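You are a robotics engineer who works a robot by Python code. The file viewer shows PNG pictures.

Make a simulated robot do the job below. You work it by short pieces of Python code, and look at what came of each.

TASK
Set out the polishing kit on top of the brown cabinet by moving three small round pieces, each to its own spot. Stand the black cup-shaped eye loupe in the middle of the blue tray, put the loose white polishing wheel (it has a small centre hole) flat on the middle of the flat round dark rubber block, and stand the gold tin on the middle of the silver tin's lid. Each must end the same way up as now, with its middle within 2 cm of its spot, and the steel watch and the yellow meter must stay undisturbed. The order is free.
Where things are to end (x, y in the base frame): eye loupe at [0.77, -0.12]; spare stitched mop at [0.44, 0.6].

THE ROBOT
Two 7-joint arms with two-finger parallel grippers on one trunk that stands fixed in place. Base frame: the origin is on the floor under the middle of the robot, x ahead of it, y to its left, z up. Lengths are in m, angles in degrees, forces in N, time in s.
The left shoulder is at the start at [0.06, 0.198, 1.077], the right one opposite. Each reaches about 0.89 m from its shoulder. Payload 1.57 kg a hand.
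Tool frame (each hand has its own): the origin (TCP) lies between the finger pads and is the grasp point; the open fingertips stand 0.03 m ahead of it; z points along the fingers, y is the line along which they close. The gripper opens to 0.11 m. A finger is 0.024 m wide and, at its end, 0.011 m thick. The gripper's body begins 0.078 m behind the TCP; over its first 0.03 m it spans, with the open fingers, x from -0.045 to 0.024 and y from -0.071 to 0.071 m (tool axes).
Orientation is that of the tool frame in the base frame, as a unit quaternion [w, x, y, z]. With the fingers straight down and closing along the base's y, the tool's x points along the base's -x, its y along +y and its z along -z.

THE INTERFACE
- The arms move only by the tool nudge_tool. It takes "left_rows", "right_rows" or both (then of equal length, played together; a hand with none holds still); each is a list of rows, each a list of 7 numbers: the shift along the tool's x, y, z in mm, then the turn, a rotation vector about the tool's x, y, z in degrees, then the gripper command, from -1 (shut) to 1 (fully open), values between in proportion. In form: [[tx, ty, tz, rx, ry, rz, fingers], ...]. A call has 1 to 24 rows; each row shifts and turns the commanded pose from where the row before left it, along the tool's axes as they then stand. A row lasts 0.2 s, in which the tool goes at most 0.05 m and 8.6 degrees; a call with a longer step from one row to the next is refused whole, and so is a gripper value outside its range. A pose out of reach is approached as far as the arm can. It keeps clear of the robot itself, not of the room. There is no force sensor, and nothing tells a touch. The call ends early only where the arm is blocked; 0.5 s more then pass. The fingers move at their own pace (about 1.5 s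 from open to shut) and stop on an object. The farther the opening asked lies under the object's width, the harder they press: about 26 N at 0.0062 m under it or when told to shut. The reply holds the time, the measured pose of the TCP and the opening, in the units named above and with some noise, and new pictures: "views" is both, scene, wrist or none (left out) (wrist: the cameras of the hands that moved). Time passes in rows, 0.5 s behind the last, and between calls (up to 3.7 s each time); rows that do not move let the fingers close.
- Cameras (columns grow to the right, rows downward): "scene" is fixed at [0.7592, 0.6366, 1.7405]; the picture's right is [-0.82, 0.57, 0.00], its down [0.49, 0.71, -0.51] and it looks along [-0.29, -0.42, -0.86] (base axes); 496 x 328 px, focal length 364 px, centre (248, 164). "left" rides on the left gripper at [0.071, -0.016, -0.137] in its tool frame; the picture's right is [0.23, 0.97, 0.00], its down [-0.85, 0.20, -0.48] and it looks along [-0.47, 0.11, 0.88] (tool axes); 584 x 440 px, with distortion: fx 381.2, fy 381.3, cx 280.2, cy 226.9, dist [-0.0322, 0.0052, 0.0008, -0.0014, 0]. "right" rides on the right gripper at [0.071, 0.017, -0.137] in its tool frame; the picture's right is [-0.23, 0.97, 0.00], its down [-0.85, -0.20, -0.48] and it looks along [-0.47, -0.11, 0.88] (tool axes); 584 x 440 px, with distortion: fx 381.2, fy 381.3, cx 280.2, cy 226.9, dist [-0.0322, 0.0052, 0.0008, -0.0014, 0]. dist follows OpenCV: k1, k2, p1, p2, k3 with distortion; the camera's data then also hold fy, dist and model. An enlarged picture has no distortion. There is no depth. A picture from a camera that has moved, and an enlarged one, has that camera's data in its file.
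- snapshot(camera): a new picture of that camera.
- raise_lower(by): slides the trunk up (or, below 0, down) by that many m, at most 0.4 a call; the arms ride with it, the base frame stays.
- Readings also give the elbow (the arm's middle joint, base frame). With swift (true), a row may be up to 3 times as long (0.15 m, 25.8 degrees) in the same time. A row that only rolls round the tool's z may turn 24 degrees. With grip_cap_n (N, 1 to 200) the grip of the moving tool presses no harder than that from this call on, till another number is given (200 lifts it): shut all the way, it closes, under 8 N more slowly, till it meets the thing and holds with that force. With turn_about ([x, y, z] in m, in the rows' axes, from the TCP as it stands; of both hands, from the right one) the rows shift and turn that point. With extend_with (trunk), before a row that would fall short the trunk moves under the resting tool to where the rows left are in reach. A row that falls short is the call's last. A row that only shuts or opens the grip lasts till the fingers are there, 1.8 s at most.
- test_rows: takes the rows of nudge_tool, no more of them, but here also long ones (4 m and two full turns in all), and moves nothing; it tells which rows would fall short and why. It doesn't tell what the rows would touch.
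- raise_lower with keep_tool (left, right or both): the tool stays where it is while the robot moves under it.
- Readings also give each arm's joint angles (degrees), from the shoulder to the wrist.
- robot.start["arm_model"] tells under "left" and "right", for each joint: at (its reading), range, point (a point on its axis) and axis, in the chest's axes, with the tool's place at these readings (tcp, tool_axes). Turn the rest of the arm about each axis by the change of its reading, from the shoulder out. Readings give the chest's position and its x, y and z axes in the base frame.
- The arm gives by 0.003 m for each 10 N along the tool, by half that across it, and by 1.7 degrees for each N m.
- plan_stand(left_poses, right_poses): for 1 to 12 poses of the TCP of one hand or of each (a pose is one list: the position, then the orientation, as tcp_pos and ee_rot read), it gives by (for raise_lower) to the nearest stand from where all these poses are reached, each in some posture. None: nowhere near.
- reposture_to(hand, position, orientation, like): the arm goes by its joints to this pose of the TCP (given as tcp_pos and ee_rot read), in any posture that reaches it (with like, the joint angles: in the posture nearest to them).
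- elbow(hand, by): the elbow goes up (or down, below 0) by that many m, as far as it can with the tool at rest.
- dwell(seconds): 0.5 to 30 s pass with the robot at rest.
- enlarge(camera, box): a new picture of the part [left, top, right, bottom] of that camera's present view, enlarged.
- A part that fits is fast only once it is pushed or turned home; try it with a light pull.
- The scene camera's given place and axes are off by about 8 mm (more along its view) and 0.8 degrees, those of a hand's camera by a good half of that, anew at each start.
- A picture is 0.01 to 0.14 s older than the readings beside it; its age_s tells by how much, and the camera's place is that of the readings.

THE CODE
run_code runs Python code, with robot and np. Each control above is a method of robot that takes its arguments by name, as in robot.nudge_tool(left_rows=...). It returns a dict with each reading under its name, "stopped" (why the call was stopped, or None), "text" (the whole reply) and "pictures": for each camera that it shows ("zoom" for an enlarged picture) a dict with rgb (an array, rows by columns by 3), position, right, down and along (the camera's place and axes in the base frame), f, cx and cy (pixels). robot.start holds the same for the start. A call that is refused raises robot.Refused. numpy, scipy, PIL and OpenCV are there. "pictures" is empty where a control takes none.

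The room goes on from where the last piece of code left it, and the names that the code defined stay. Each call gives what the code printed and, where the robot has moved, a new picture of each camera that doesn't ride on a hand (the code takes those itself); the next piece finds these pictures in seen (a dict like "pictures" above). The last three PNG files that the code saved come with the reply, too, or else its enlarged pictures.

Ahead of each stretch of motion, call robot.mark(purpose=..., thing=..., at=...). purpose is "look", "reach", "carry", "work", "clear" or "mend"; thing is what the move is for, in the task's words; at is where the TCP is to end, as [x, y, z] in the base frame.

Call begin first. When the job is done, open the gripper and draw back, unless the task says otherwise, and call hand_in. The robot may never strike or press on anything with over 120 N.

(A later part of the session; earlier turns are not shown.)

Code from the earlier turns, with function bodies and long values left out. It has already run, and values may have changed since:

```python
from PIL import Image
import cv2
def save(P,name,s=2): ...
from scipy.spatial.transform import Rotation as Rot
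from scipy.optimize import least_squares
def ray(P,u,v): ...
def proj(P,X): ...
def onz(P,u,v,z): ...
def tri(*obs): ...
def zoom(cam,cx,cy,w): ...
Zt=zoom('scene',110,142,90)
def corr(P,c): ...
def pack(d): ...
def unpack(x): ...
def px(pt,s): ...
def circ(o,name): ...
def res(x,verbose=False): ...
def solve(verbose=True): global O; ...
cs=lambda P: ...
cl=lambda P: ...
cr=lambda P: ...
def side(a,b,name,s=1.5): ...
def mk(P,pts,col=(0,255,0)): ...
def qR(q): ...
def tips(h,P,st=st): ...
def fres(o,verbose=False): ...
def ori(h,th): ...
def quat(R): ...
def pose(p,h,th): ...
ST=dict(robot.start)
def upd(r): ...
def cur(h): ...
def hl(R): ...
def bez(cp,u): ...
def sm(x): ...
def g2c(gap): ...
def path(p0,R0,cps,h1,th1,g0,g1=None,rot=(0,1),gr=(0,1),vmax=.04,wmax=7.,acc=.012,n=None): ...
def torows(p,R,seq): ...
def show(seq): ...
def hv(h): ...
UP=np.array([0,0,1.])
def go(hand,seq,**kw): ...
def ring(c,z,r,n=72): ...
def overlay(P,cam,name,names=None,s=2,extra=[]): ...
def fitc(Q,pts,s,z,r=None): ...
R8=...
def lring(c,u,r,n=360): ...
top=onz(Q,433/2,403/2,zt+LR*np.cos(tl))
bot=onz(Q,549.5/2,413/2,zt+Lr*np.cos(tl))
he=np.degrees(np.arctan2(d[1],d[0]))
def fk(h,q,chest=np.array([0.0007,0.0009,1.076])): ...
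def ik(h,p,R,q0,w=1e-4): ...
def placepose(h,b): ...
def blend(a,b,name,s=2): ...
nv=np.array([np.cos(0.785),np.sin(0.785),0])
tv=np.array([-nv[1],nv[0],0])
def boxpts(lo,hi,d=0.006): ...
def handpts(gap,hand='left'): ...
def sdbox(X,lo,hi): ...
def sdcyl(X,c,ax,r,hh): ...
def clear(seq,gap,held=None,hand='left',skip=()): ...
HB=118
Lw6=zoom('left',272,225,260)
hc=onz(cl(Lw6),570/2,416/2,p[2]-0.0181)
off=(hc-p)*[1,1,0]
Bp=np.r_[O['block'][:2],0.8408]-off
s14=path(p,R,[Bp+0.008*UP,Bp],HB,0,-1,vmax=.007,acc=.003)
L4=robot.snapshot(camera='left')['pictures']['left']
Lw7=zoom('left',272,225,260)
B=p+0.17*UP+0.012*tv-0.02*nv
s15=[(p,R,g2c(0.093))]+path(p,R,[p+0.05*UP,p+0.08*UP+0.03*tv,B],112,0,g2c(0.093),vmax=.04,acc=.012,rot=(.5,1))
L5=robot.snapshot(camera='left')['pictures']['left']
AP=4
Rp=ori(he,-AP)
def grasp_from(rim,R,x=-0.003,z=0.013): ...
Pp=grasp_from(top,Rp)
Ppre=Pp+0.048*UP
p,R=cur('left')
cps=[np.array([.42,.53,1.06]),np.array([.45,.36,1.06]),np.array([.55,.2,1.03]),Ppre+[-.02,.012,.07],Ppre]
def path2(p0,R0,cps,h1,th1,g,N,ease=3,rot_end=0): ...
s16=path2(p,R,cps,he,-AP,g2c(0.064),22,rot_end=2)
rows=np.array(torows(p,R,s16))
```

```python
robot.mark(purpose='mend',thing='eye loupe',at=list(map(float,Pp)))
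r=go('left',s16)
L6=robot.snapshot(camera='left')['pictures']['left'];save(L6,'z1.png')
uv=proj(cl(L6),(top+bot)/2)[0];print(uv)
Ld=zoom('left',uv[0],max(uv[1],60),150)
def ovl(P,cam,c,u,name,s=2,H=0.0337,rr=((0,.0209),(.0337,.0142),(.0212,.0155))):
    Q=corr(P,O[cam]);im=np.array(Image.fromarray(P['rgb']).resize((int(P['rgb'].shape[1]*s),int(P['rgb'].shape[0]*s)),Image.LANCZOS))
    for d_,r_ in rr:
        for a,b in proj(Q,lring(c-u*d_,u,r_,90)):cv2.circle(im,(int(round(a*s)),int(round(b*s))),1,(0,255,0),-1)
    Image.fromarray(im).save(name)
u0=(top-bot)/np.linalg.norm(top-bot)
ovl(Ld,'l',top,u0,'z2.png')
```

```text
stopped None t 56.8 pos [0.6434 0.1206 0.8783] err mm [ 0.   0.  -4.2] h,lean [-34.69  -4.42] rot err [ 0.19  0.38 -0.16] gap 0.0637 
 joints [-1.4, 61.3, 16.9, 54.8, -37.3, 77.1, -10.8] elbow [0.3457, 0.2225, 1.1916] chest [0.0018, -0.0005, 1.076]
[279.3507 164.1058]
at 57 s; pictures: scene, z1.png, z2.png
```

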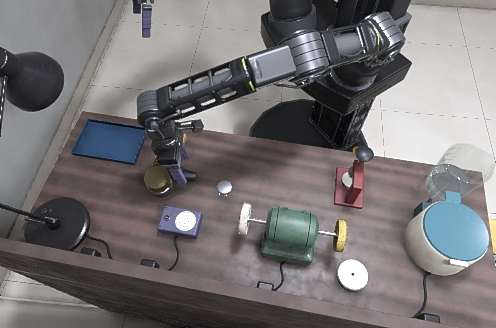

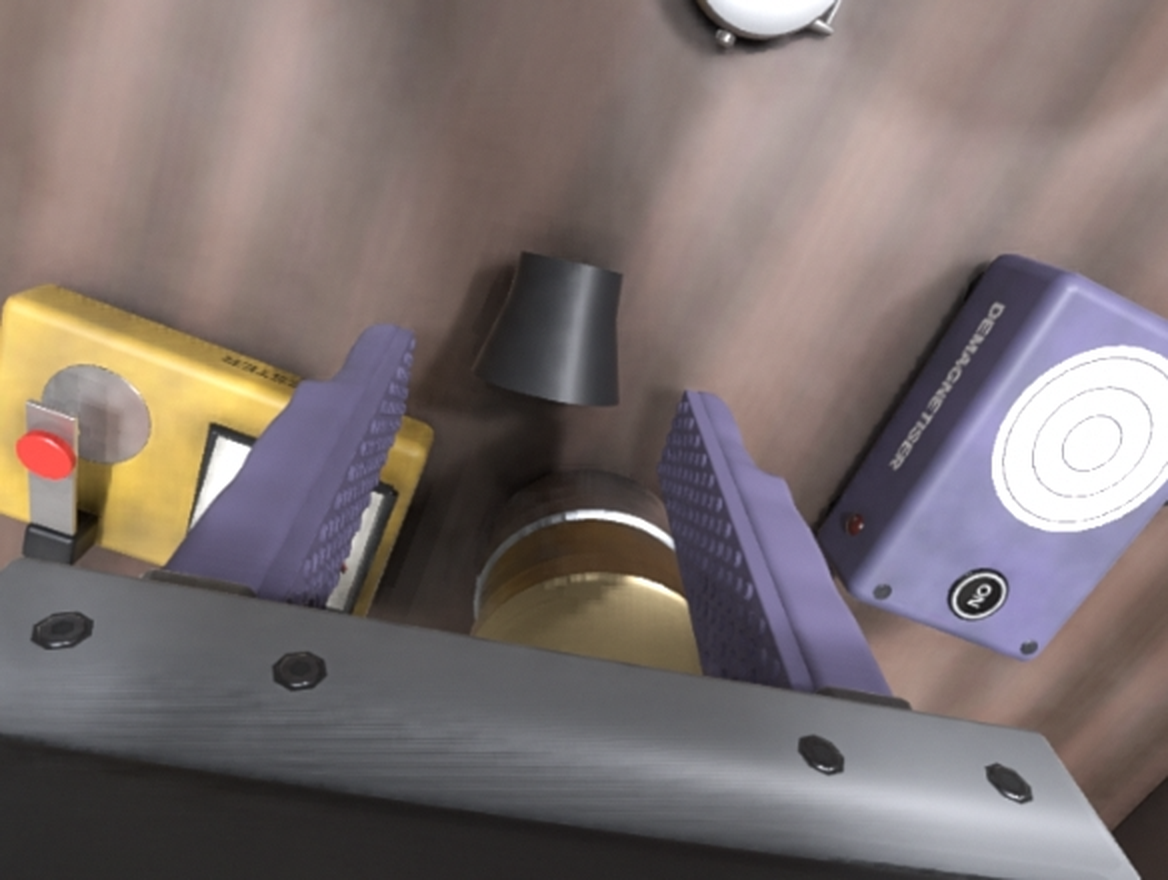

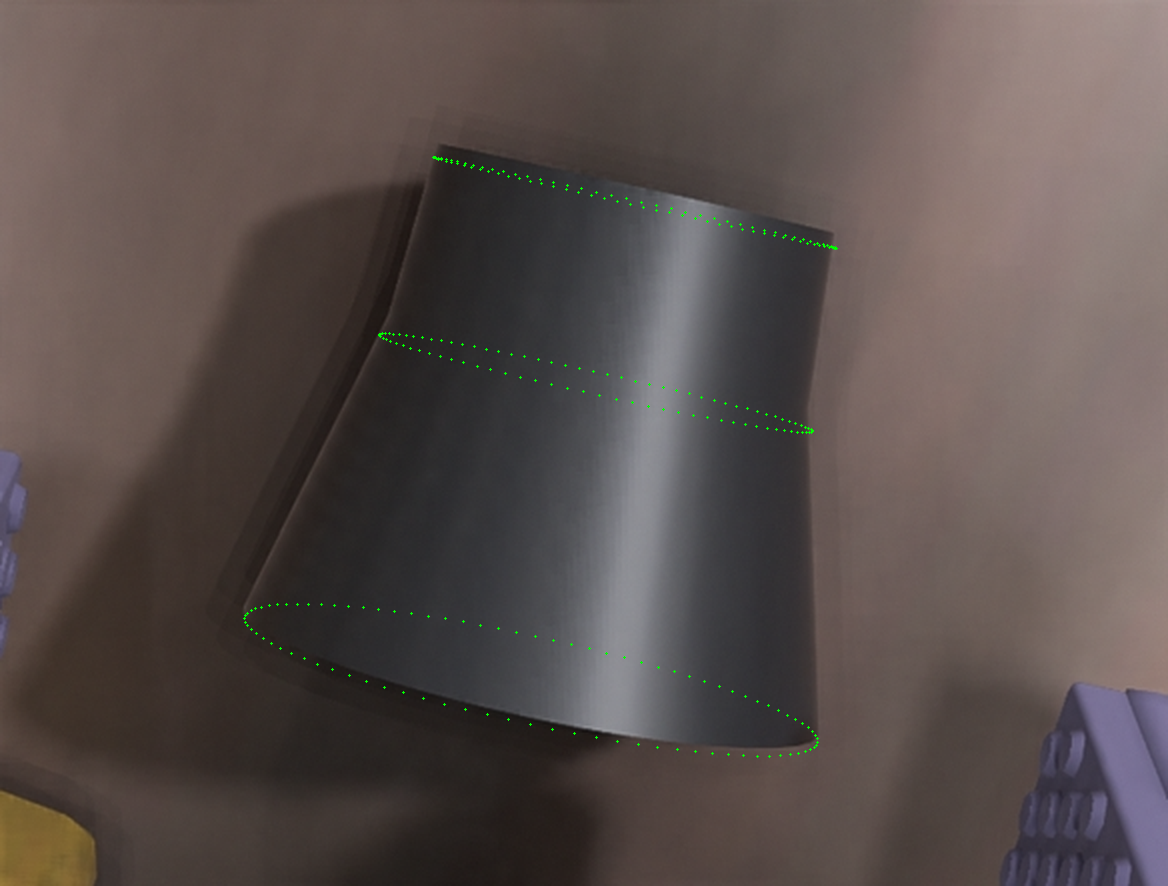

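```python
top2=top-0.0007*u0
Pp=grasp_from(top2,Rp)
p,R=cur('left')
s17=path(p,R,[Pp+0.02*UP,Pp],he,-AP,g2c(0.054),vmax=.014,acc=.006);show(s17)
robot.mark(purpose='mend',thing='eye loupe',at=list(map(float,Pp)))
r=go('left',s17)
La=zoom('left',272,200,200)
p,R=cur('left')
if r['stopped'] is None and np.linalg.norm(p-Pp)<0.004:
    r=go('left',[(p,R,-1)],grip_cap_n=2.5)
    Lb_=zoom('left',272,200,200)
    r=upd(robot.dwell(seconds=0.8));print(r['t'],r['left_finger_gap'])
    Lc=zoom('left',272,200,200)
    save(Lc,'z1.png');blend(La,Lb_,'z2.png');blend(Lb_,Lc,'z3.png')
```

```text
[0.6433 0.1206 0.8757] [-34.7  -4.4] -0.02
[0.6432 0.1207 0.8685] [-34.7  -4.4] -0.02
[0.643  0.1209 0.8573] [-34.6  -4.2] -0.02
[0.6428 0.1209 0.8474] [-34.6  -4.1] -0.02
[0.6428 0.121  0.8403] [-34.5  -4. ] -0.02
[0.6428 0.121  0.836 ] [-34.5  -4. ] -0.02
[0.6428 0.121  0.8344] [-34.5  -4. ] -0.02
stopped None t 58.5 pos [0.6431 0.1213 0.8355] err mm [0.3 0.3 1.1] h,lean [-34.69  -3.7 ] rot err [-0.23 -0.21 -0.16] gap 0.0537 
 joints [-0.1, 63.9, 15.8, 56.8, -37.9, 71.5, -10.2] elbow [0.3526, 0.2261, 1.1776] chest [0.0019, -0.0005, 1.076]
stopped None t 60.7 pos [0.6429 0.121  0.8354] err mm [-0.2 -0.3 -0.1] h,lean [-34.69  -3.95] rot err [ 0.18  0.18 -0.  ] gap 0.0418 
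 joints [-0.2, 64.2, 15.7, 56.3, -37.8, 71.9, -10.2] elbow [0.3521, 0.2251, 1.1747] chest [0.0017, -0.0005, 1.076]
61.5 0.0418
at 62 s; pictures: scene, z1.png, z2.png, z3.png
```

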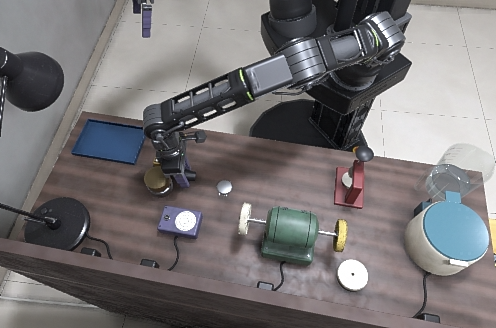

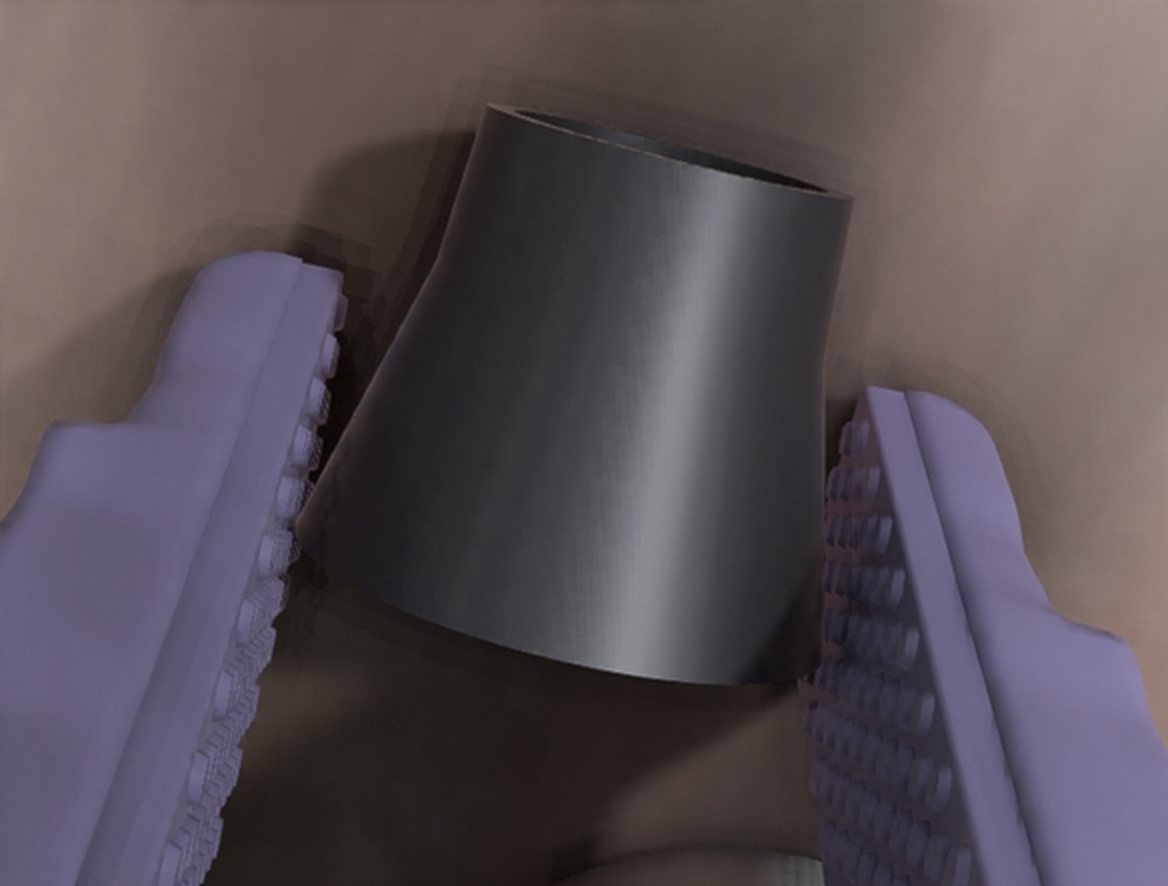

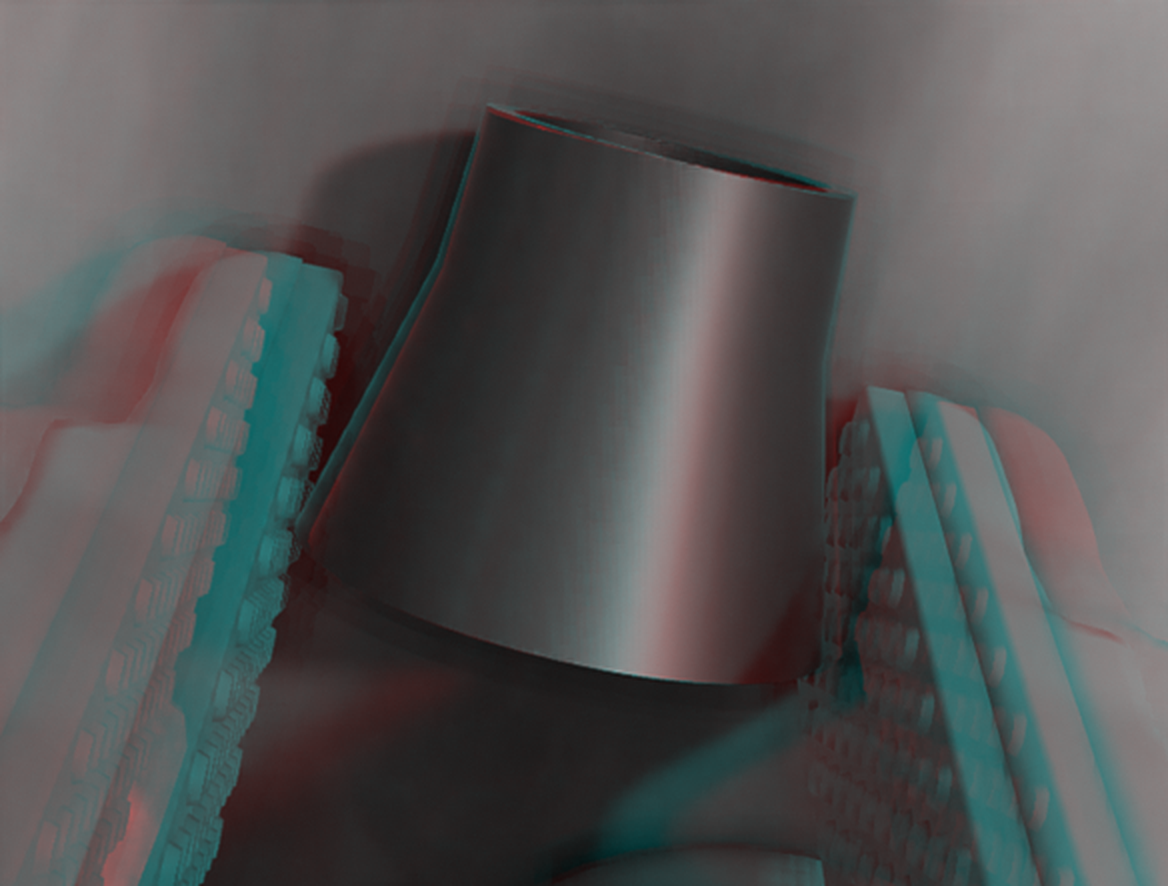

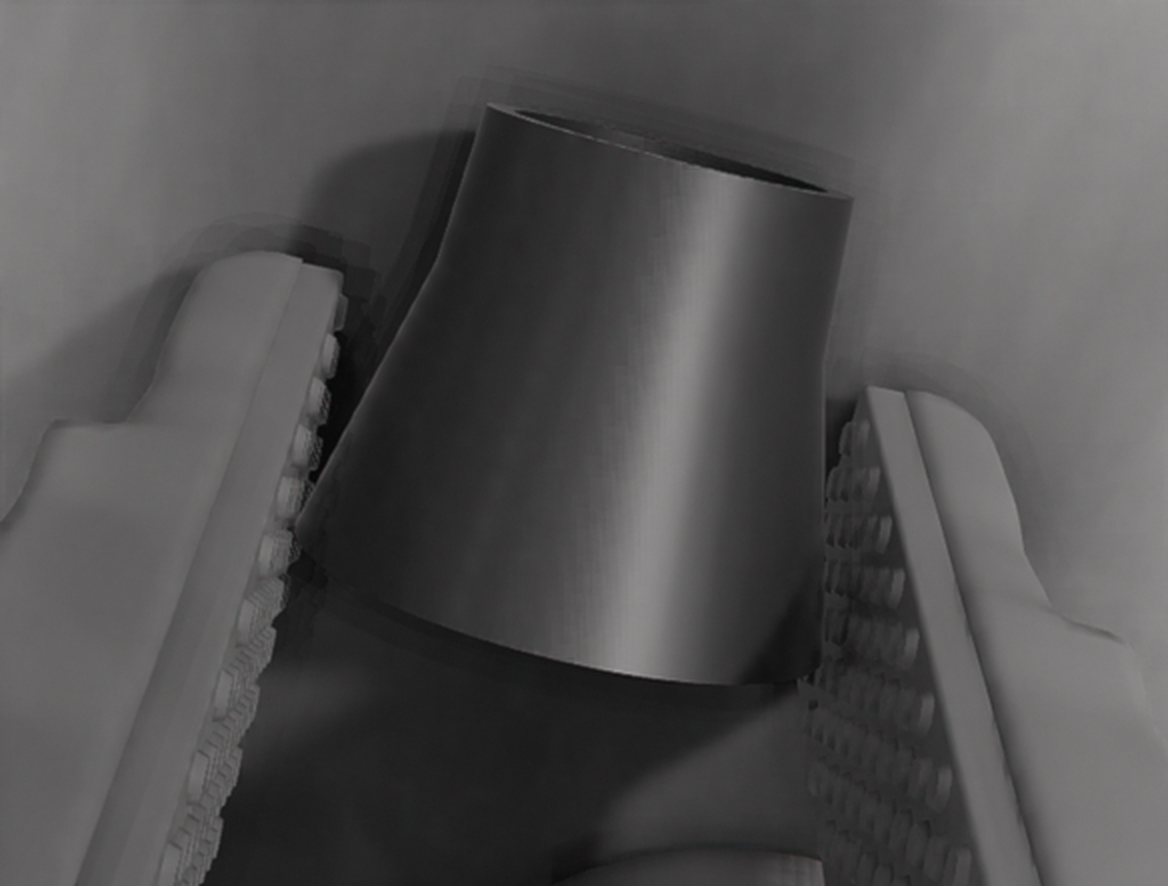

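```python
p,R=cur('left');ppick=p.copy();Rpick=R
s18=path(p,R,[p+0.008*UP],*hl(R),-1,vmax=.006,acc=.004);show(s18)
robot.mark(purpose='mend',thing='eye loupe',at=list(map(float,p+0.008*UP)))
r=go('left',s18)
Le=zoom('left',272,200,200)
r=upd(robot.dwell(seconds=1.2));print(r['t'],r['left_finger_gap'])
Lf=zoom('left',272,200,200)
save(Lf,'z1.png');blend(Lc,Le,'z2.png');blend(Le,Lf,'z3.png')
```

```text
[0.6429 0.1211 0.8367] [-34.7  -4. ] -1.0
[0.6429 0.1211 0.8401] [-34.7  -4. ] -1.0
[0.6429 0.1211 0.8425] [-34.7  -4. ] -1.0
[0.6429 0.1211 0.8433] [-34.7  -4. ] -1.0
stopped None t 62.5 pos [0.6436 0.1204 0.8414] err mm [ 0.7 -0.7 -1.9] h,lean [-34.69  -3.95] rot err [-0.03  0.02  0.  ] gap 0.0418 
 joints [-0.4, 63.5, 15.8, 56.5, -37.6, 72.5, -10.3] elbow [0.3498, 0.2245, 1.1841] chest [0.0018, -0.0005, 1.076]
63.7 0.0418
at 64 s; pictures: scene, z1.png, z2.png, z3.png
```

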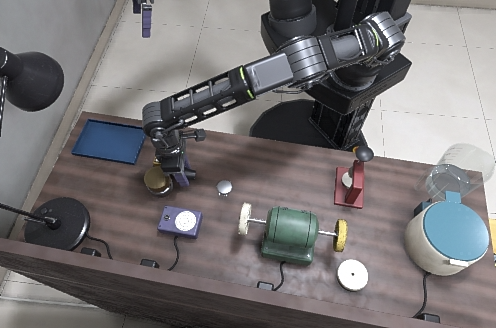

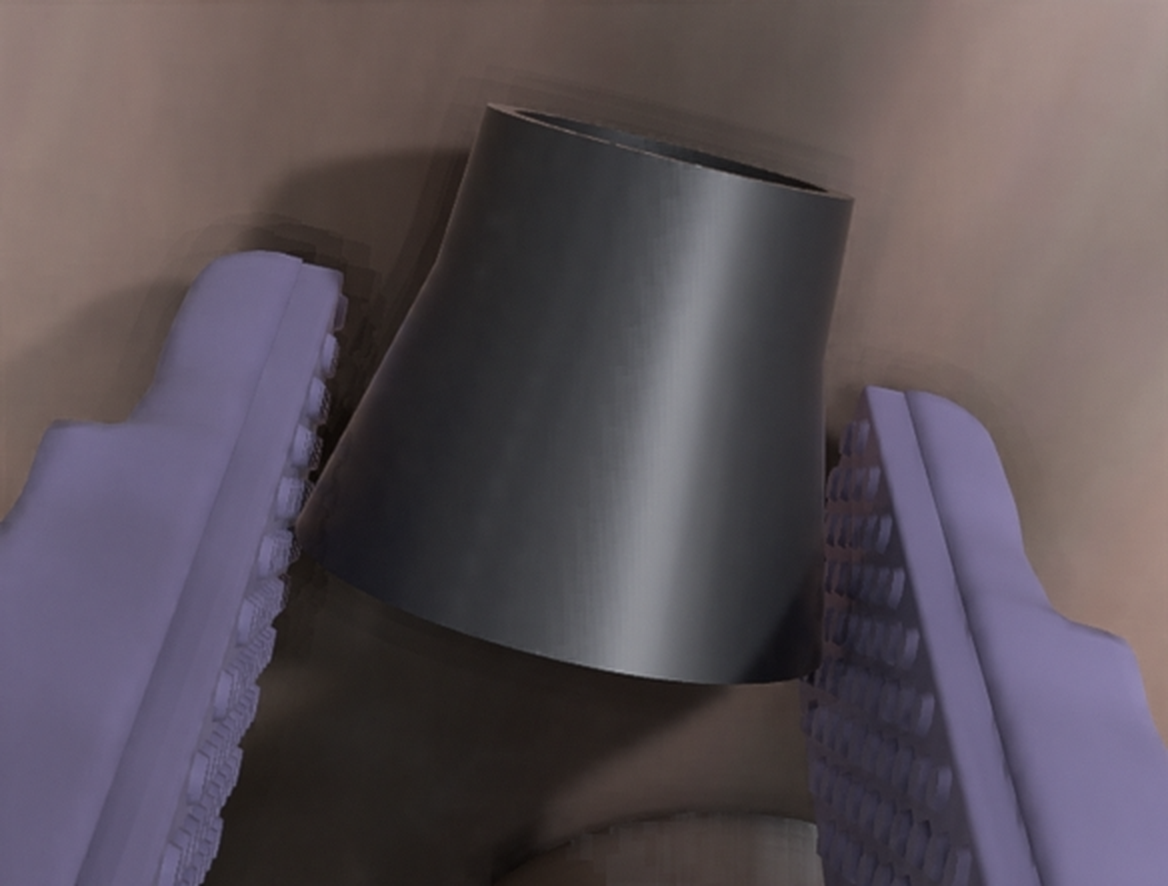

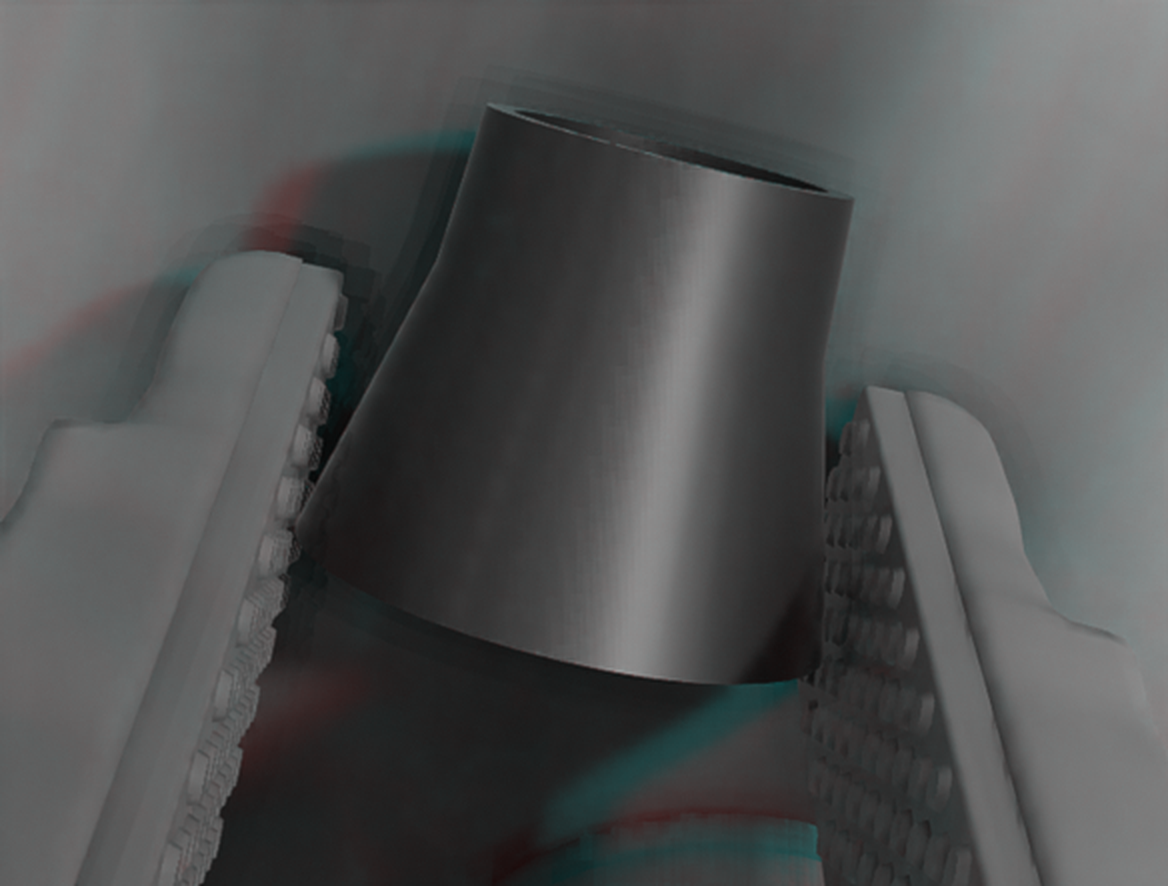

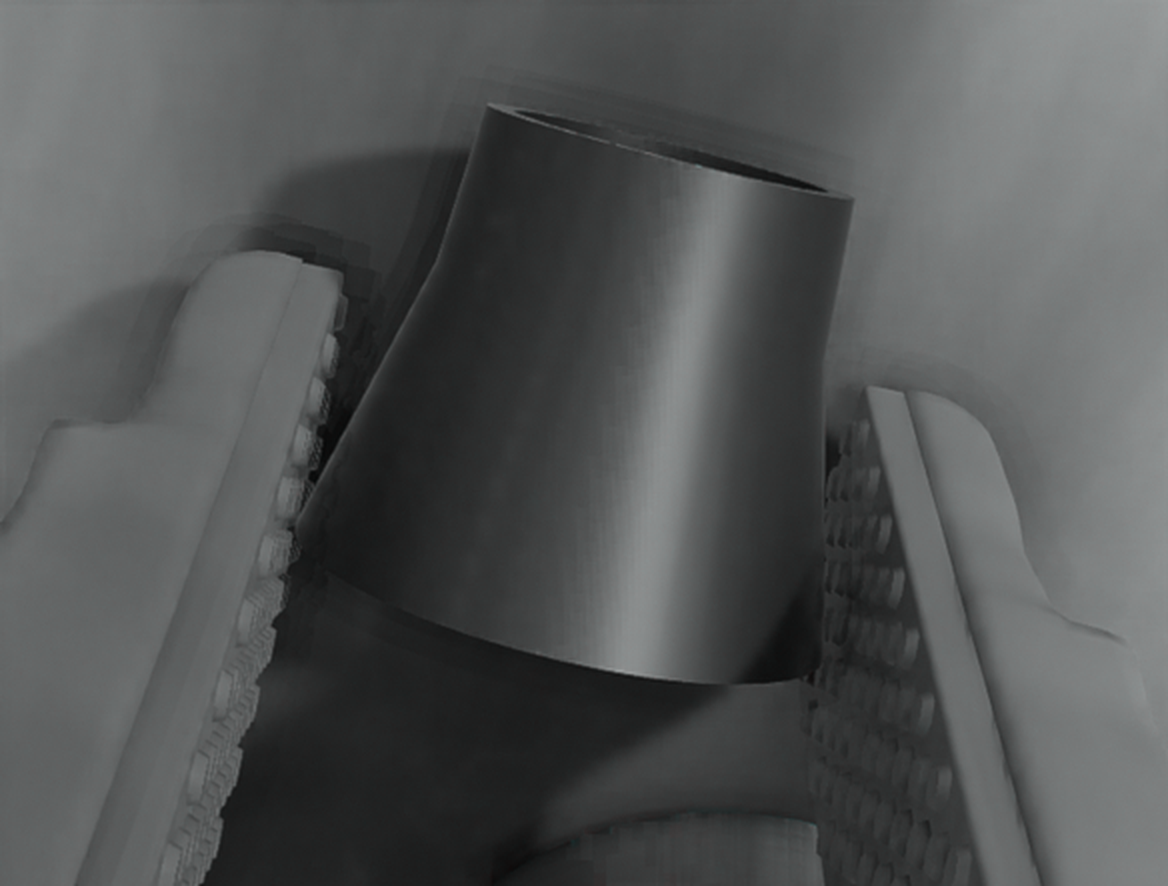

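```python
print('tray floor',tri((cs(Zt),273/2,102/2),(cr(R8),165/2,365/2)),'rim corner',tri((cs(Zt),251/2,69/2),(cr(R8),130/2,396/2)),tri((cs(Zt),757/2,556/2),(cr(R8),1084/2,128/2)))
cT=Rpick.inv().apply(top2-ppick);cT[1]=0;uT=Rpick.inv().apply(u0);print(cT,uT)
ovl(Lf,'l',cur('left')[0]+cur('left')[1].apply(cT),cur('left')[1].apply(uT),'z1.png')
held=np.r_[lring(cT,uT,.0209,48),lring(cT-uT*.0337,uT,.014,48)]
ZF=0.8041
def place(h,b,zf=ZF):
    Rr=ori(h,b);mid=Rr.apply(cT-uT*.0337);low=Rr.apply(held)[:,2].min()
    return np.array([.770-mid[0],-.120-mid[1],zf-low]),Rr
for h in(-8,-4,0,3):
  for b in (68,71,74):
    pp,Rr=place(h,b);print(h,b,pp,'tilt',round(np.degrees(np.arccos(Rr.apply(uT)[2])),1),end=' ');clear([(pp,Rr,0)],.06,skip=('stack','purple','watch'))
```

```text
tray floor (array([ 0.7943, -0.2266,  0.8088]), [0.0011491468833366922, 0.0011491468833367117]) rim corner (array([ 0.7948, -0.2344,  0.817 ]), [0.0006575833587134014, 0.0006575833587132373]) (array([ 0.7453, -0.0051,  0.816 ]), [0.00046795180172803046, 0.00046795180172829853])
[-0.003   0.      0.0139] [-0.9678  0.0026 -0.2516]
-8 68 [ 0.7604 -0.1186  0.8417] tilt 7.4 {'meter': (0.0306, 'wrist', 0), 'post': (0.0157, 'body', 0), 'table': (-0.0004, 'cam', 0), 'tray': (0.0152, 'fing', 0)}
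-8 71 [ 0.7586 -0.1183  0.8404] tilt 4.4 {'meter': (0.0219, 'wrist', 0), 'post': (0.0076, 'body', 0), 'table': (-0.0029, 'cam', 0), 'tray': (0.0134, 'fing', 0)}
-8 74 [ 0.7568 -0.1181  0.8391] tilt 1.4 {'meter': (0.014, 'wrist', 0), 'post': (-0.0004, 'body', 0), 'table': (-0.0048, 'cam', 0), 'tray': (0.0115, 'fing', 0)}
-4 68 [ 0.7604 -0.1192  0.8417] tilt 7.4 {'meter': (0.0335, 'wrist', 0), 'post': (0.0163, 'body', 0), 'table': (0.0064, 'cam', 0), 'tray': (0.0152, 'fing', 0)}
-4 71 [ 0.7585 -0.1191  0.8404] tilt 4.4 {'meter': (0.0261, 'wrist', 0), 'post': (0.0082, 'body', 0), 'table': (0.0044, 'cam', 0), 'tray': (0.0134, 'fing', 0)}
-4 74 [ 0.7567 -0.119   0.8391] tilt 1.4 {'meter': (0.0201, 'wrist', 0), 'post': (0.0011, 'body', 0), 'table': (0.0026, 'cam', 0), 'tray': (0.0118, 'fing', 0)}
0 68 [ 0.7603 -0.1199  0.8417] tilt 7.4 {'meter': (0.0392, 'body', 0), 'post': (0.0184, 'body', 0), 'table': (0.0145, 'cam', 0), 'tray': (0.0152, 'fing', 0)}
0 71 [ 0.7585 -0.1199  0.8404] tilt 4.4 {'meter': (0.0314, 'body', 0), 'post': (0.0125, 'body', 0), 'table': (0.0121, 'cam', 0), 'tray': (0.0138, 'fing', 0)}
0 74 [ 0.7566 -0.1199  0.8391] tilt 1.4 {'meter': (0.0234, 'body', 0), 'post': (0.0105, 'body', 0), 'table': (0.01, 'cam', 0), 'tray': (0.0129, 'fing', 0)}
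3 68 [ 0.7603 -0.1204  0.8417] tilt 7.4 {'meter': (0.0404, 'body', 0), 'post': (0.0215, 'body', 0), 'table': (0.0183, 'tips', 0), 'tray': (0.0153, 'tips', 0)}
3 71 [ 0.7585 -0.1205  0.8404] tilt 4.4 {'meter': (0.0326, 'body', 0), 'post': (0.0177, 'body', 0), 'table': (0.0175, 'cam', 0), 'tray': (0.0149, 'fing', 0)}
3 74 [ 0.7567 -0.1206  0.8391] tilt 1.4 {'meter': (0.0249, 'body', 0), 'post': (0.0169, 'body', 0), 'table': (0.0154, 'cam', 0), 'tray': (0.0132, 'fing', 0)}
at 64 s; pictures: z1.png
```

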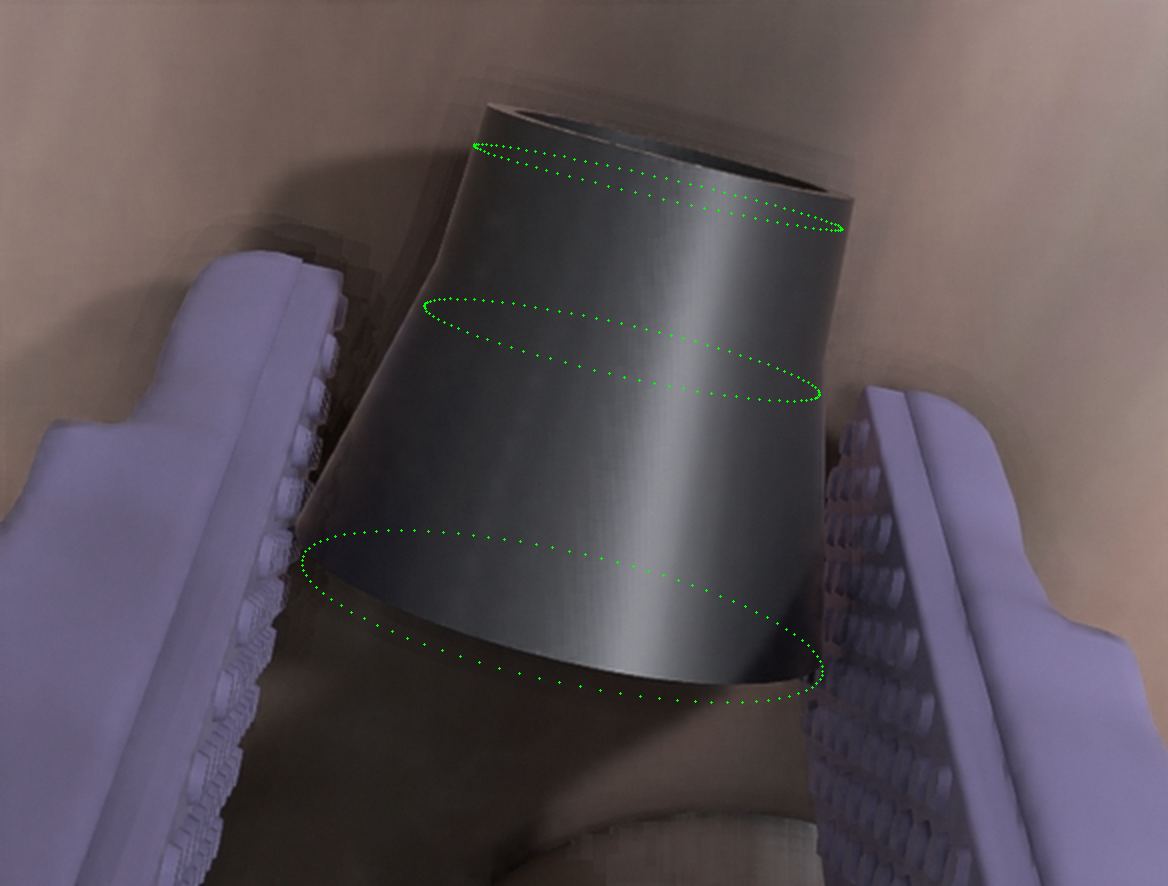

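```python
def floor_from(Q,ptop,pfl,ztop):
    X=onz(Q,*px(ptop,2),ztop);zs=np.linspace(.795,.815,201)
    e=[np.linalg.norm(proj(Q,[X[0],X[1],z])[0]-np.array(pfl)/2) for z in zs];return round(zs[np.argmin(e)],4),round(min(e),2)
print(floor_from(cs(Zt),(258,77),(273,102),.8167),floor_from(cr(R8),(1069,125),(1027,108),.8162))
p,R=cur('left');Q=cl(Lf)
def fitloupe(Q,p,R,rimpts,botpts,x0):
    def model(v):
        c=np.array([v[0],v[1],v[2]]);u=Rot.from_rotvec([0,v[3],v[4]]).apply(uT0);return c,u
    def f(v):
        c,u=model(v);cw=p+R.apply(c);uw=R.apply(u);out=[]
        for pts,cc,rr in((rimpts,cw,.0209),(botpts,cw-uw*.0337,.0139)):
            uv=proj(Q,lring(cc,uw,rr,1440))
            out+=[np.linalg.norm(uv-np.array(q)/2,axis=1).min() for q in pts]
        return np.r_[out,(v[2]-x0[2])/.001,v[1]/.001,v[3]/.03,v[4]/.03]
    s=least_squares(f,x0,diff_step=None,x_scale=[.001,.001,.001,.02,.02],method='trf',jac='3-point');print(np.round(s.fun,2));return model(s.x)
uT0=uT.copy()
cT2,uT2=fitloupe(Q,p,R,[(297,530),(400,608),(550,658),(720,683),(790,680)],[(488,104),(852,199),(660,158),(690,141)],np.array([-.0005,0,.0139,0,0]))
print(cT2,uT2,np.degrees(np.arcsin(-uT2[2])))
ovl(Lf,'l',p+R.apply(cT2),R.apply(uT2),'z1.png')
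```

```text
(np.float64(0.8049), np.float64(0.48)) (np.float64(0.8052), np.float64(11.64))
[ 0.42  0.21  0.19  0.14  0.93  0.21  0.09  0.79  0.4  -2.37 -0.68  1.
  0.81]
[ 0.0008 -0.0007  0.0115] [-0.9747 -0.0211 -0.2227] 12.864760815791566
at 64 s; pictures: z1.png
```

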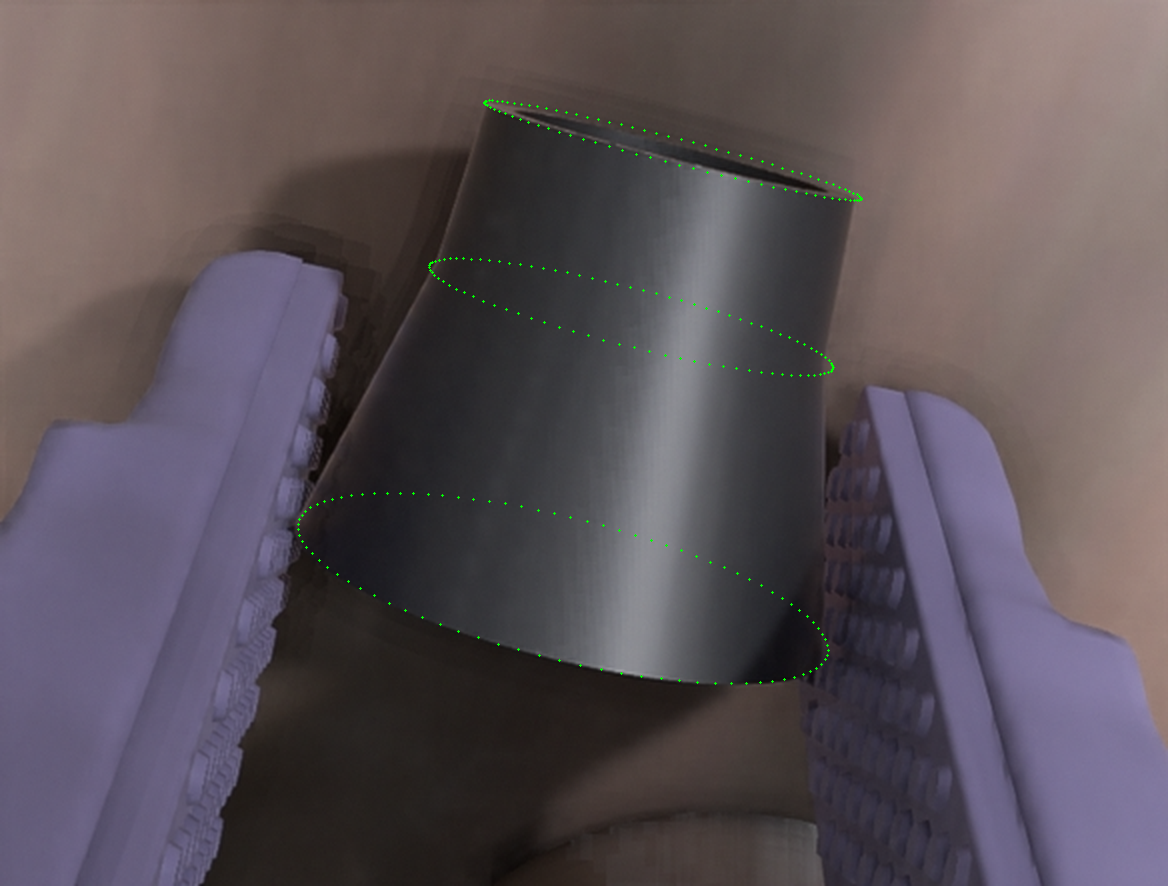

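```python
cT=np.array([0.0001,0,0.013]);uT=np.array([-np.cos(np.radians(14)),0,-np.sin(np.radians(14))])
held=np.r_[lring(cT,uT,.0209,48),lring(cT-uT*.0337,uT,.0136,48)]
HP,BP=0,71
Tp,RT=place(HP,BP,0.805);Th=Tp+0.018*UP;print(Tp)
p,R=cur('left')
cps=[p+[-.005,0,0.10],p+[0.0,-0.04,0.125],np.array([.72,-.07,.95]),Th+[0,0,0.06],Th]
s19=path(p,R,cps,HP,BP,-1,vmax=.032,wmax=6.5,acc=.008,rot=(.08,.92));show(s19);print(len(s19))
clear(s19[1:],.0418,held)
print(robot.test_rows(left_rows=torows(p,R,(s19+[(Tp,RT,-1)])[:24]))['text'])
q=np.array(ST['left_joint angles'],float)
for a,b,_ in s19:
    q,e,pts=ik('left',a,b,q);print(np.round(q),round(e,4),pts[3],pts[5])
```

```text
[ 0.7607 -0.12    0.8441]
[0.6434 0.1204 0.8466] [-34.7  -4. ] -1.0
[0.6429 0.1198 0.8596] [-34.7  -4. ] -1.0
[0.6427 0.1168 0.8805] [-34.6  -3.7] -1.0
[0.6448 0.106  0.9072] [-33.2  -0.8] -1.0
[0.6513 0.0865 0.9266] [-30.5   5. ] -1.0
[0.6586 0.0681 0.9357] [-27.8  10.9] -1.0
[0.6659 0.0513 0.9403] [-25.1  16.8] -1.0
[0.673  0.0356 0.9427] [-22.4  22.7] -1.0
[0.6802 0.0205 0.9436] [-19.6  28.6] -1.0
[0.6874 0.0059 0.9434] [-16.9  34.5] -1.0
[ 0.6949 -0.0088  0.9423] [-14.2  40.4] -1.0
[ 0.7026 -0.0236  0.9403] [-11.4  46.3] -1.0
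[ 0.711  -0.0391  0.9371] [-8.7 52.2] -1.0
[ 0.7203 -0.0557  0.9325] [-6.  58.1] -1.0
[ 0.7311 -0.0744  0.9251] [-3.3 63.9] -1.0
[ 0.7431 -0.094   0.9136] [-1.1 68.6] -1.0
[ 0.7524 -0.1084  0.8995] [-0.1 70.7] -1.0
[ 0.7579 -0.1163  0.8851] [-0. 71.] -1.0
[ 0.7601 -0.1193  0.873 ] [-0. 71.] -1.0
[ 0.7606 -0.1199  0.8652] [-0. 71.] -1.0
[ 0.7607 -0.12    0.8621] [-0. 71.] -1.0
21
{'stack': (0.0177, 'fing', 0), 'meter': (0.0169, 'tips', 0), 'post': (0.0296, 'body', 19), 'watch': (0.0621, 'held', 0), 'purple': (0.0641, 'fing', 0), 'table': (0.0176, 'cam', 19), 'tray': (0.0189, 'held', 19)}
every row is in reach
[ -1.  64.  16.  55. -37.  74. -11.] 0.0 [0.3517 0.2212 1.1782] [0.6573 0.111  1.089 ]
[ -1.  63.  16.  55. -37.  75. -11.] 0.0 [0.3495 0.2214 1.1843] [0.6568 0.1104 1.1021]
[ -2.  61.  17.  55. -37.  77. -11.] 0.0 [0.3461 0.2205 1.1932] [0.6558 0.1079 1.123 ]
[ -2.  58.  18.  57. -36.  75.  -8.] 0.0 [0.3382 0.2235 1.2103] [0.6477 0.1043 1.1501]
[ -3.  54.  18.  62. -35.  70.  -4.] 0.0 [0.3283 0.2281 1.2284] [0.6331 0.0974 1.1687]
[ -3.  51.  19.  67. -36.  62.   1.] 0.0 [0.3198 0.2315 1.2419] [0.618  0.0897 1.1743]
[ -4.  49.  18.  72. -37.  54.   7.] 0.0 [0.3122 0.2327 1.2531] [0.6023 0.0812 1.173 ]
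[ -5.  47.  16.  77. -39.  46.  14.] 0.0 [0.3053 0.2304 1.263 ] [0.5864 0.0714 1.1669]
[ -9.  45.  13.  81. -43.  38.  22.] 0.0 [0.2991 0.2228 1.2719] [0.5707 0.0597 1.1569]
[-14.  45.   7.  85. -48.  29.  33.] 0.0 [0.2932 0.2069 1.2803] [0.5558 0.0459 1.1437]
[-23.  45.  -4.  88. -55.  20.  48.] 0.0 [0.2854 0.1777 1.2879] [0.5422 0.0299 1.1274]
[-38.  50. -23.  90. -59.  10.  65.] 0.0 [0.2689 0.1194 1.2911] [0.5305 0.0113 1.1082]
[ -35.   51.  -16.   90. -104.   16.  109.] 0.0 [0.2797 0.1216 1.2809] [ 0.5213 -0.01    1.0862]
[ -34.   55.  -12.   88. -119.   25.  125.] 0.0 [0.2905 0.1127 1.2648] [ 0.5152 -0.0343  1.061 ]
[ -34.   61.  -11.   84. -124.   33.  133.] 0.0 [0.2995 0.0925 1.242 ] [ 0.5134 -0.0619  1.0323]
[ -35.   68.  -10.   78. -125.   39.  136.] 0.0 [0.3069 0.0699 1.2124] [ 0.517  -0.0895  1.0025]
[ -35.   73.  -10.   72. -124.   41.  136.] 0.0 [0.312  0.0554 1.1858] [ 0.5231 -0.1078  0.9799]
[ -35.   77.  -10.   67. -123.   41.  135.] 0.0 [0.3155 0.0487 1.1671] [ 0.5282 -0.1163  0.9643]
[ -35.   79.  -10.   65. -123.   41.  135.] 0.0 [0.3176 0.0455 1.1551] [ 0.5304 -0.1193  0.9522]
[ -34.   81.  -10.   64. -124.   41.  135.] 0.0 [0.3187 0.0441 1.1485] [ 0.5309 -0.12    0.9444]
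[ -34.   81.  -10.   64. -124.   41.  136.] 0.0 [0.3191 0.0436 1.146 ] [ 0.531  -0.12    0.9413]
at 64 s; pictures: scene
```

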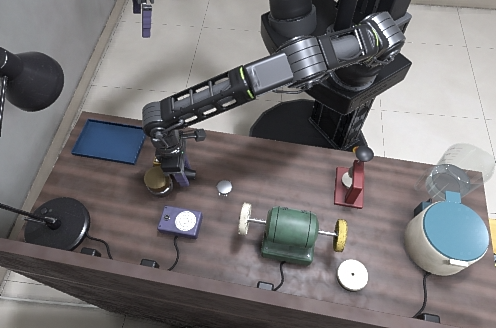

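```python
p,R=cur('left');h0,t0=hl(R)
P_=np.array([a for a,_,_ in s19]);L_=np.cumsum(np.linalg.norm(np.diff(np.r_[[p],P_],axis=0),axis=1));f_=L_/L_[-1]
s20=[]
for (a,b,g),f in zip(s19,f_):
    hh,tt=hl(b);hn=h0+(HP-h0)*float(sm((f-.10)/.55))
    s20.append((a,Rot.from_euler('z',hn-hh,degrees=True)*b,g))
rows=np.array(torows(p,R,s20));mx=np.linalg.norm(rows[:,3:6],axis=1);print(np.round(mx,1));clear(s20[1:],.0418,held)
t=robot.test_rows(left_rows=torows(p,R,s20+[(Tp,RT,-1)]))['text'];print(t)
if 'every row' in t and mx.max()<8.5:
    robot.mark(purpose='mend',thing='eye loupe',at=list(map(float,Tp)))
    r=go('left',s20)
    Lg_=zoom('left',272,200,200);blend(Lf,Lg_,'z1.png')
    L7=robot.snapshot(camera='left')['pictures']['left'];save(L7,'z2.png')
    Zt3=zoom('scene',135,140,150);save(Zt3,'z3.png')
```

```text
[0.  0.  0.2 3.7 7.6 7.7 7.6 7.4 7.1 6.9 6.6 6.2 6.  5.9 5.8 4.7 2.1 0.3
 0.  0.  0. ]
{'stack': (0.0177, 'fing', 0), 'meter': (0.0169, 'tips', 0), 'post': (0.0296, 'body', 19), 'watch': (0.0621, 'held', 0), 'purple': (0.0641, 'fing', 0), 'table': (0.0176, 'cam', 19), 'tray': (0.0189, 'held', 19)}
every row is in reach
stopped None t 68.4 pos [ 0.7604 -0.1192  0.8623] err mm [-0.3  0.8  0.2] h,lean [ 0.32 71.04] rot err [ 0.05 -0.04  0.32] gap 0.0418 
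 joints [-48.7, 86.6, -35.0, 64.7, -109.2, 28.8, 147.3] elbow [0.2774, -0.012, 1.1409] chest [0.001, -0.0024, 1.0761]
at 68 s; pictures: scene, z1.png, z2.png, z3.png
```

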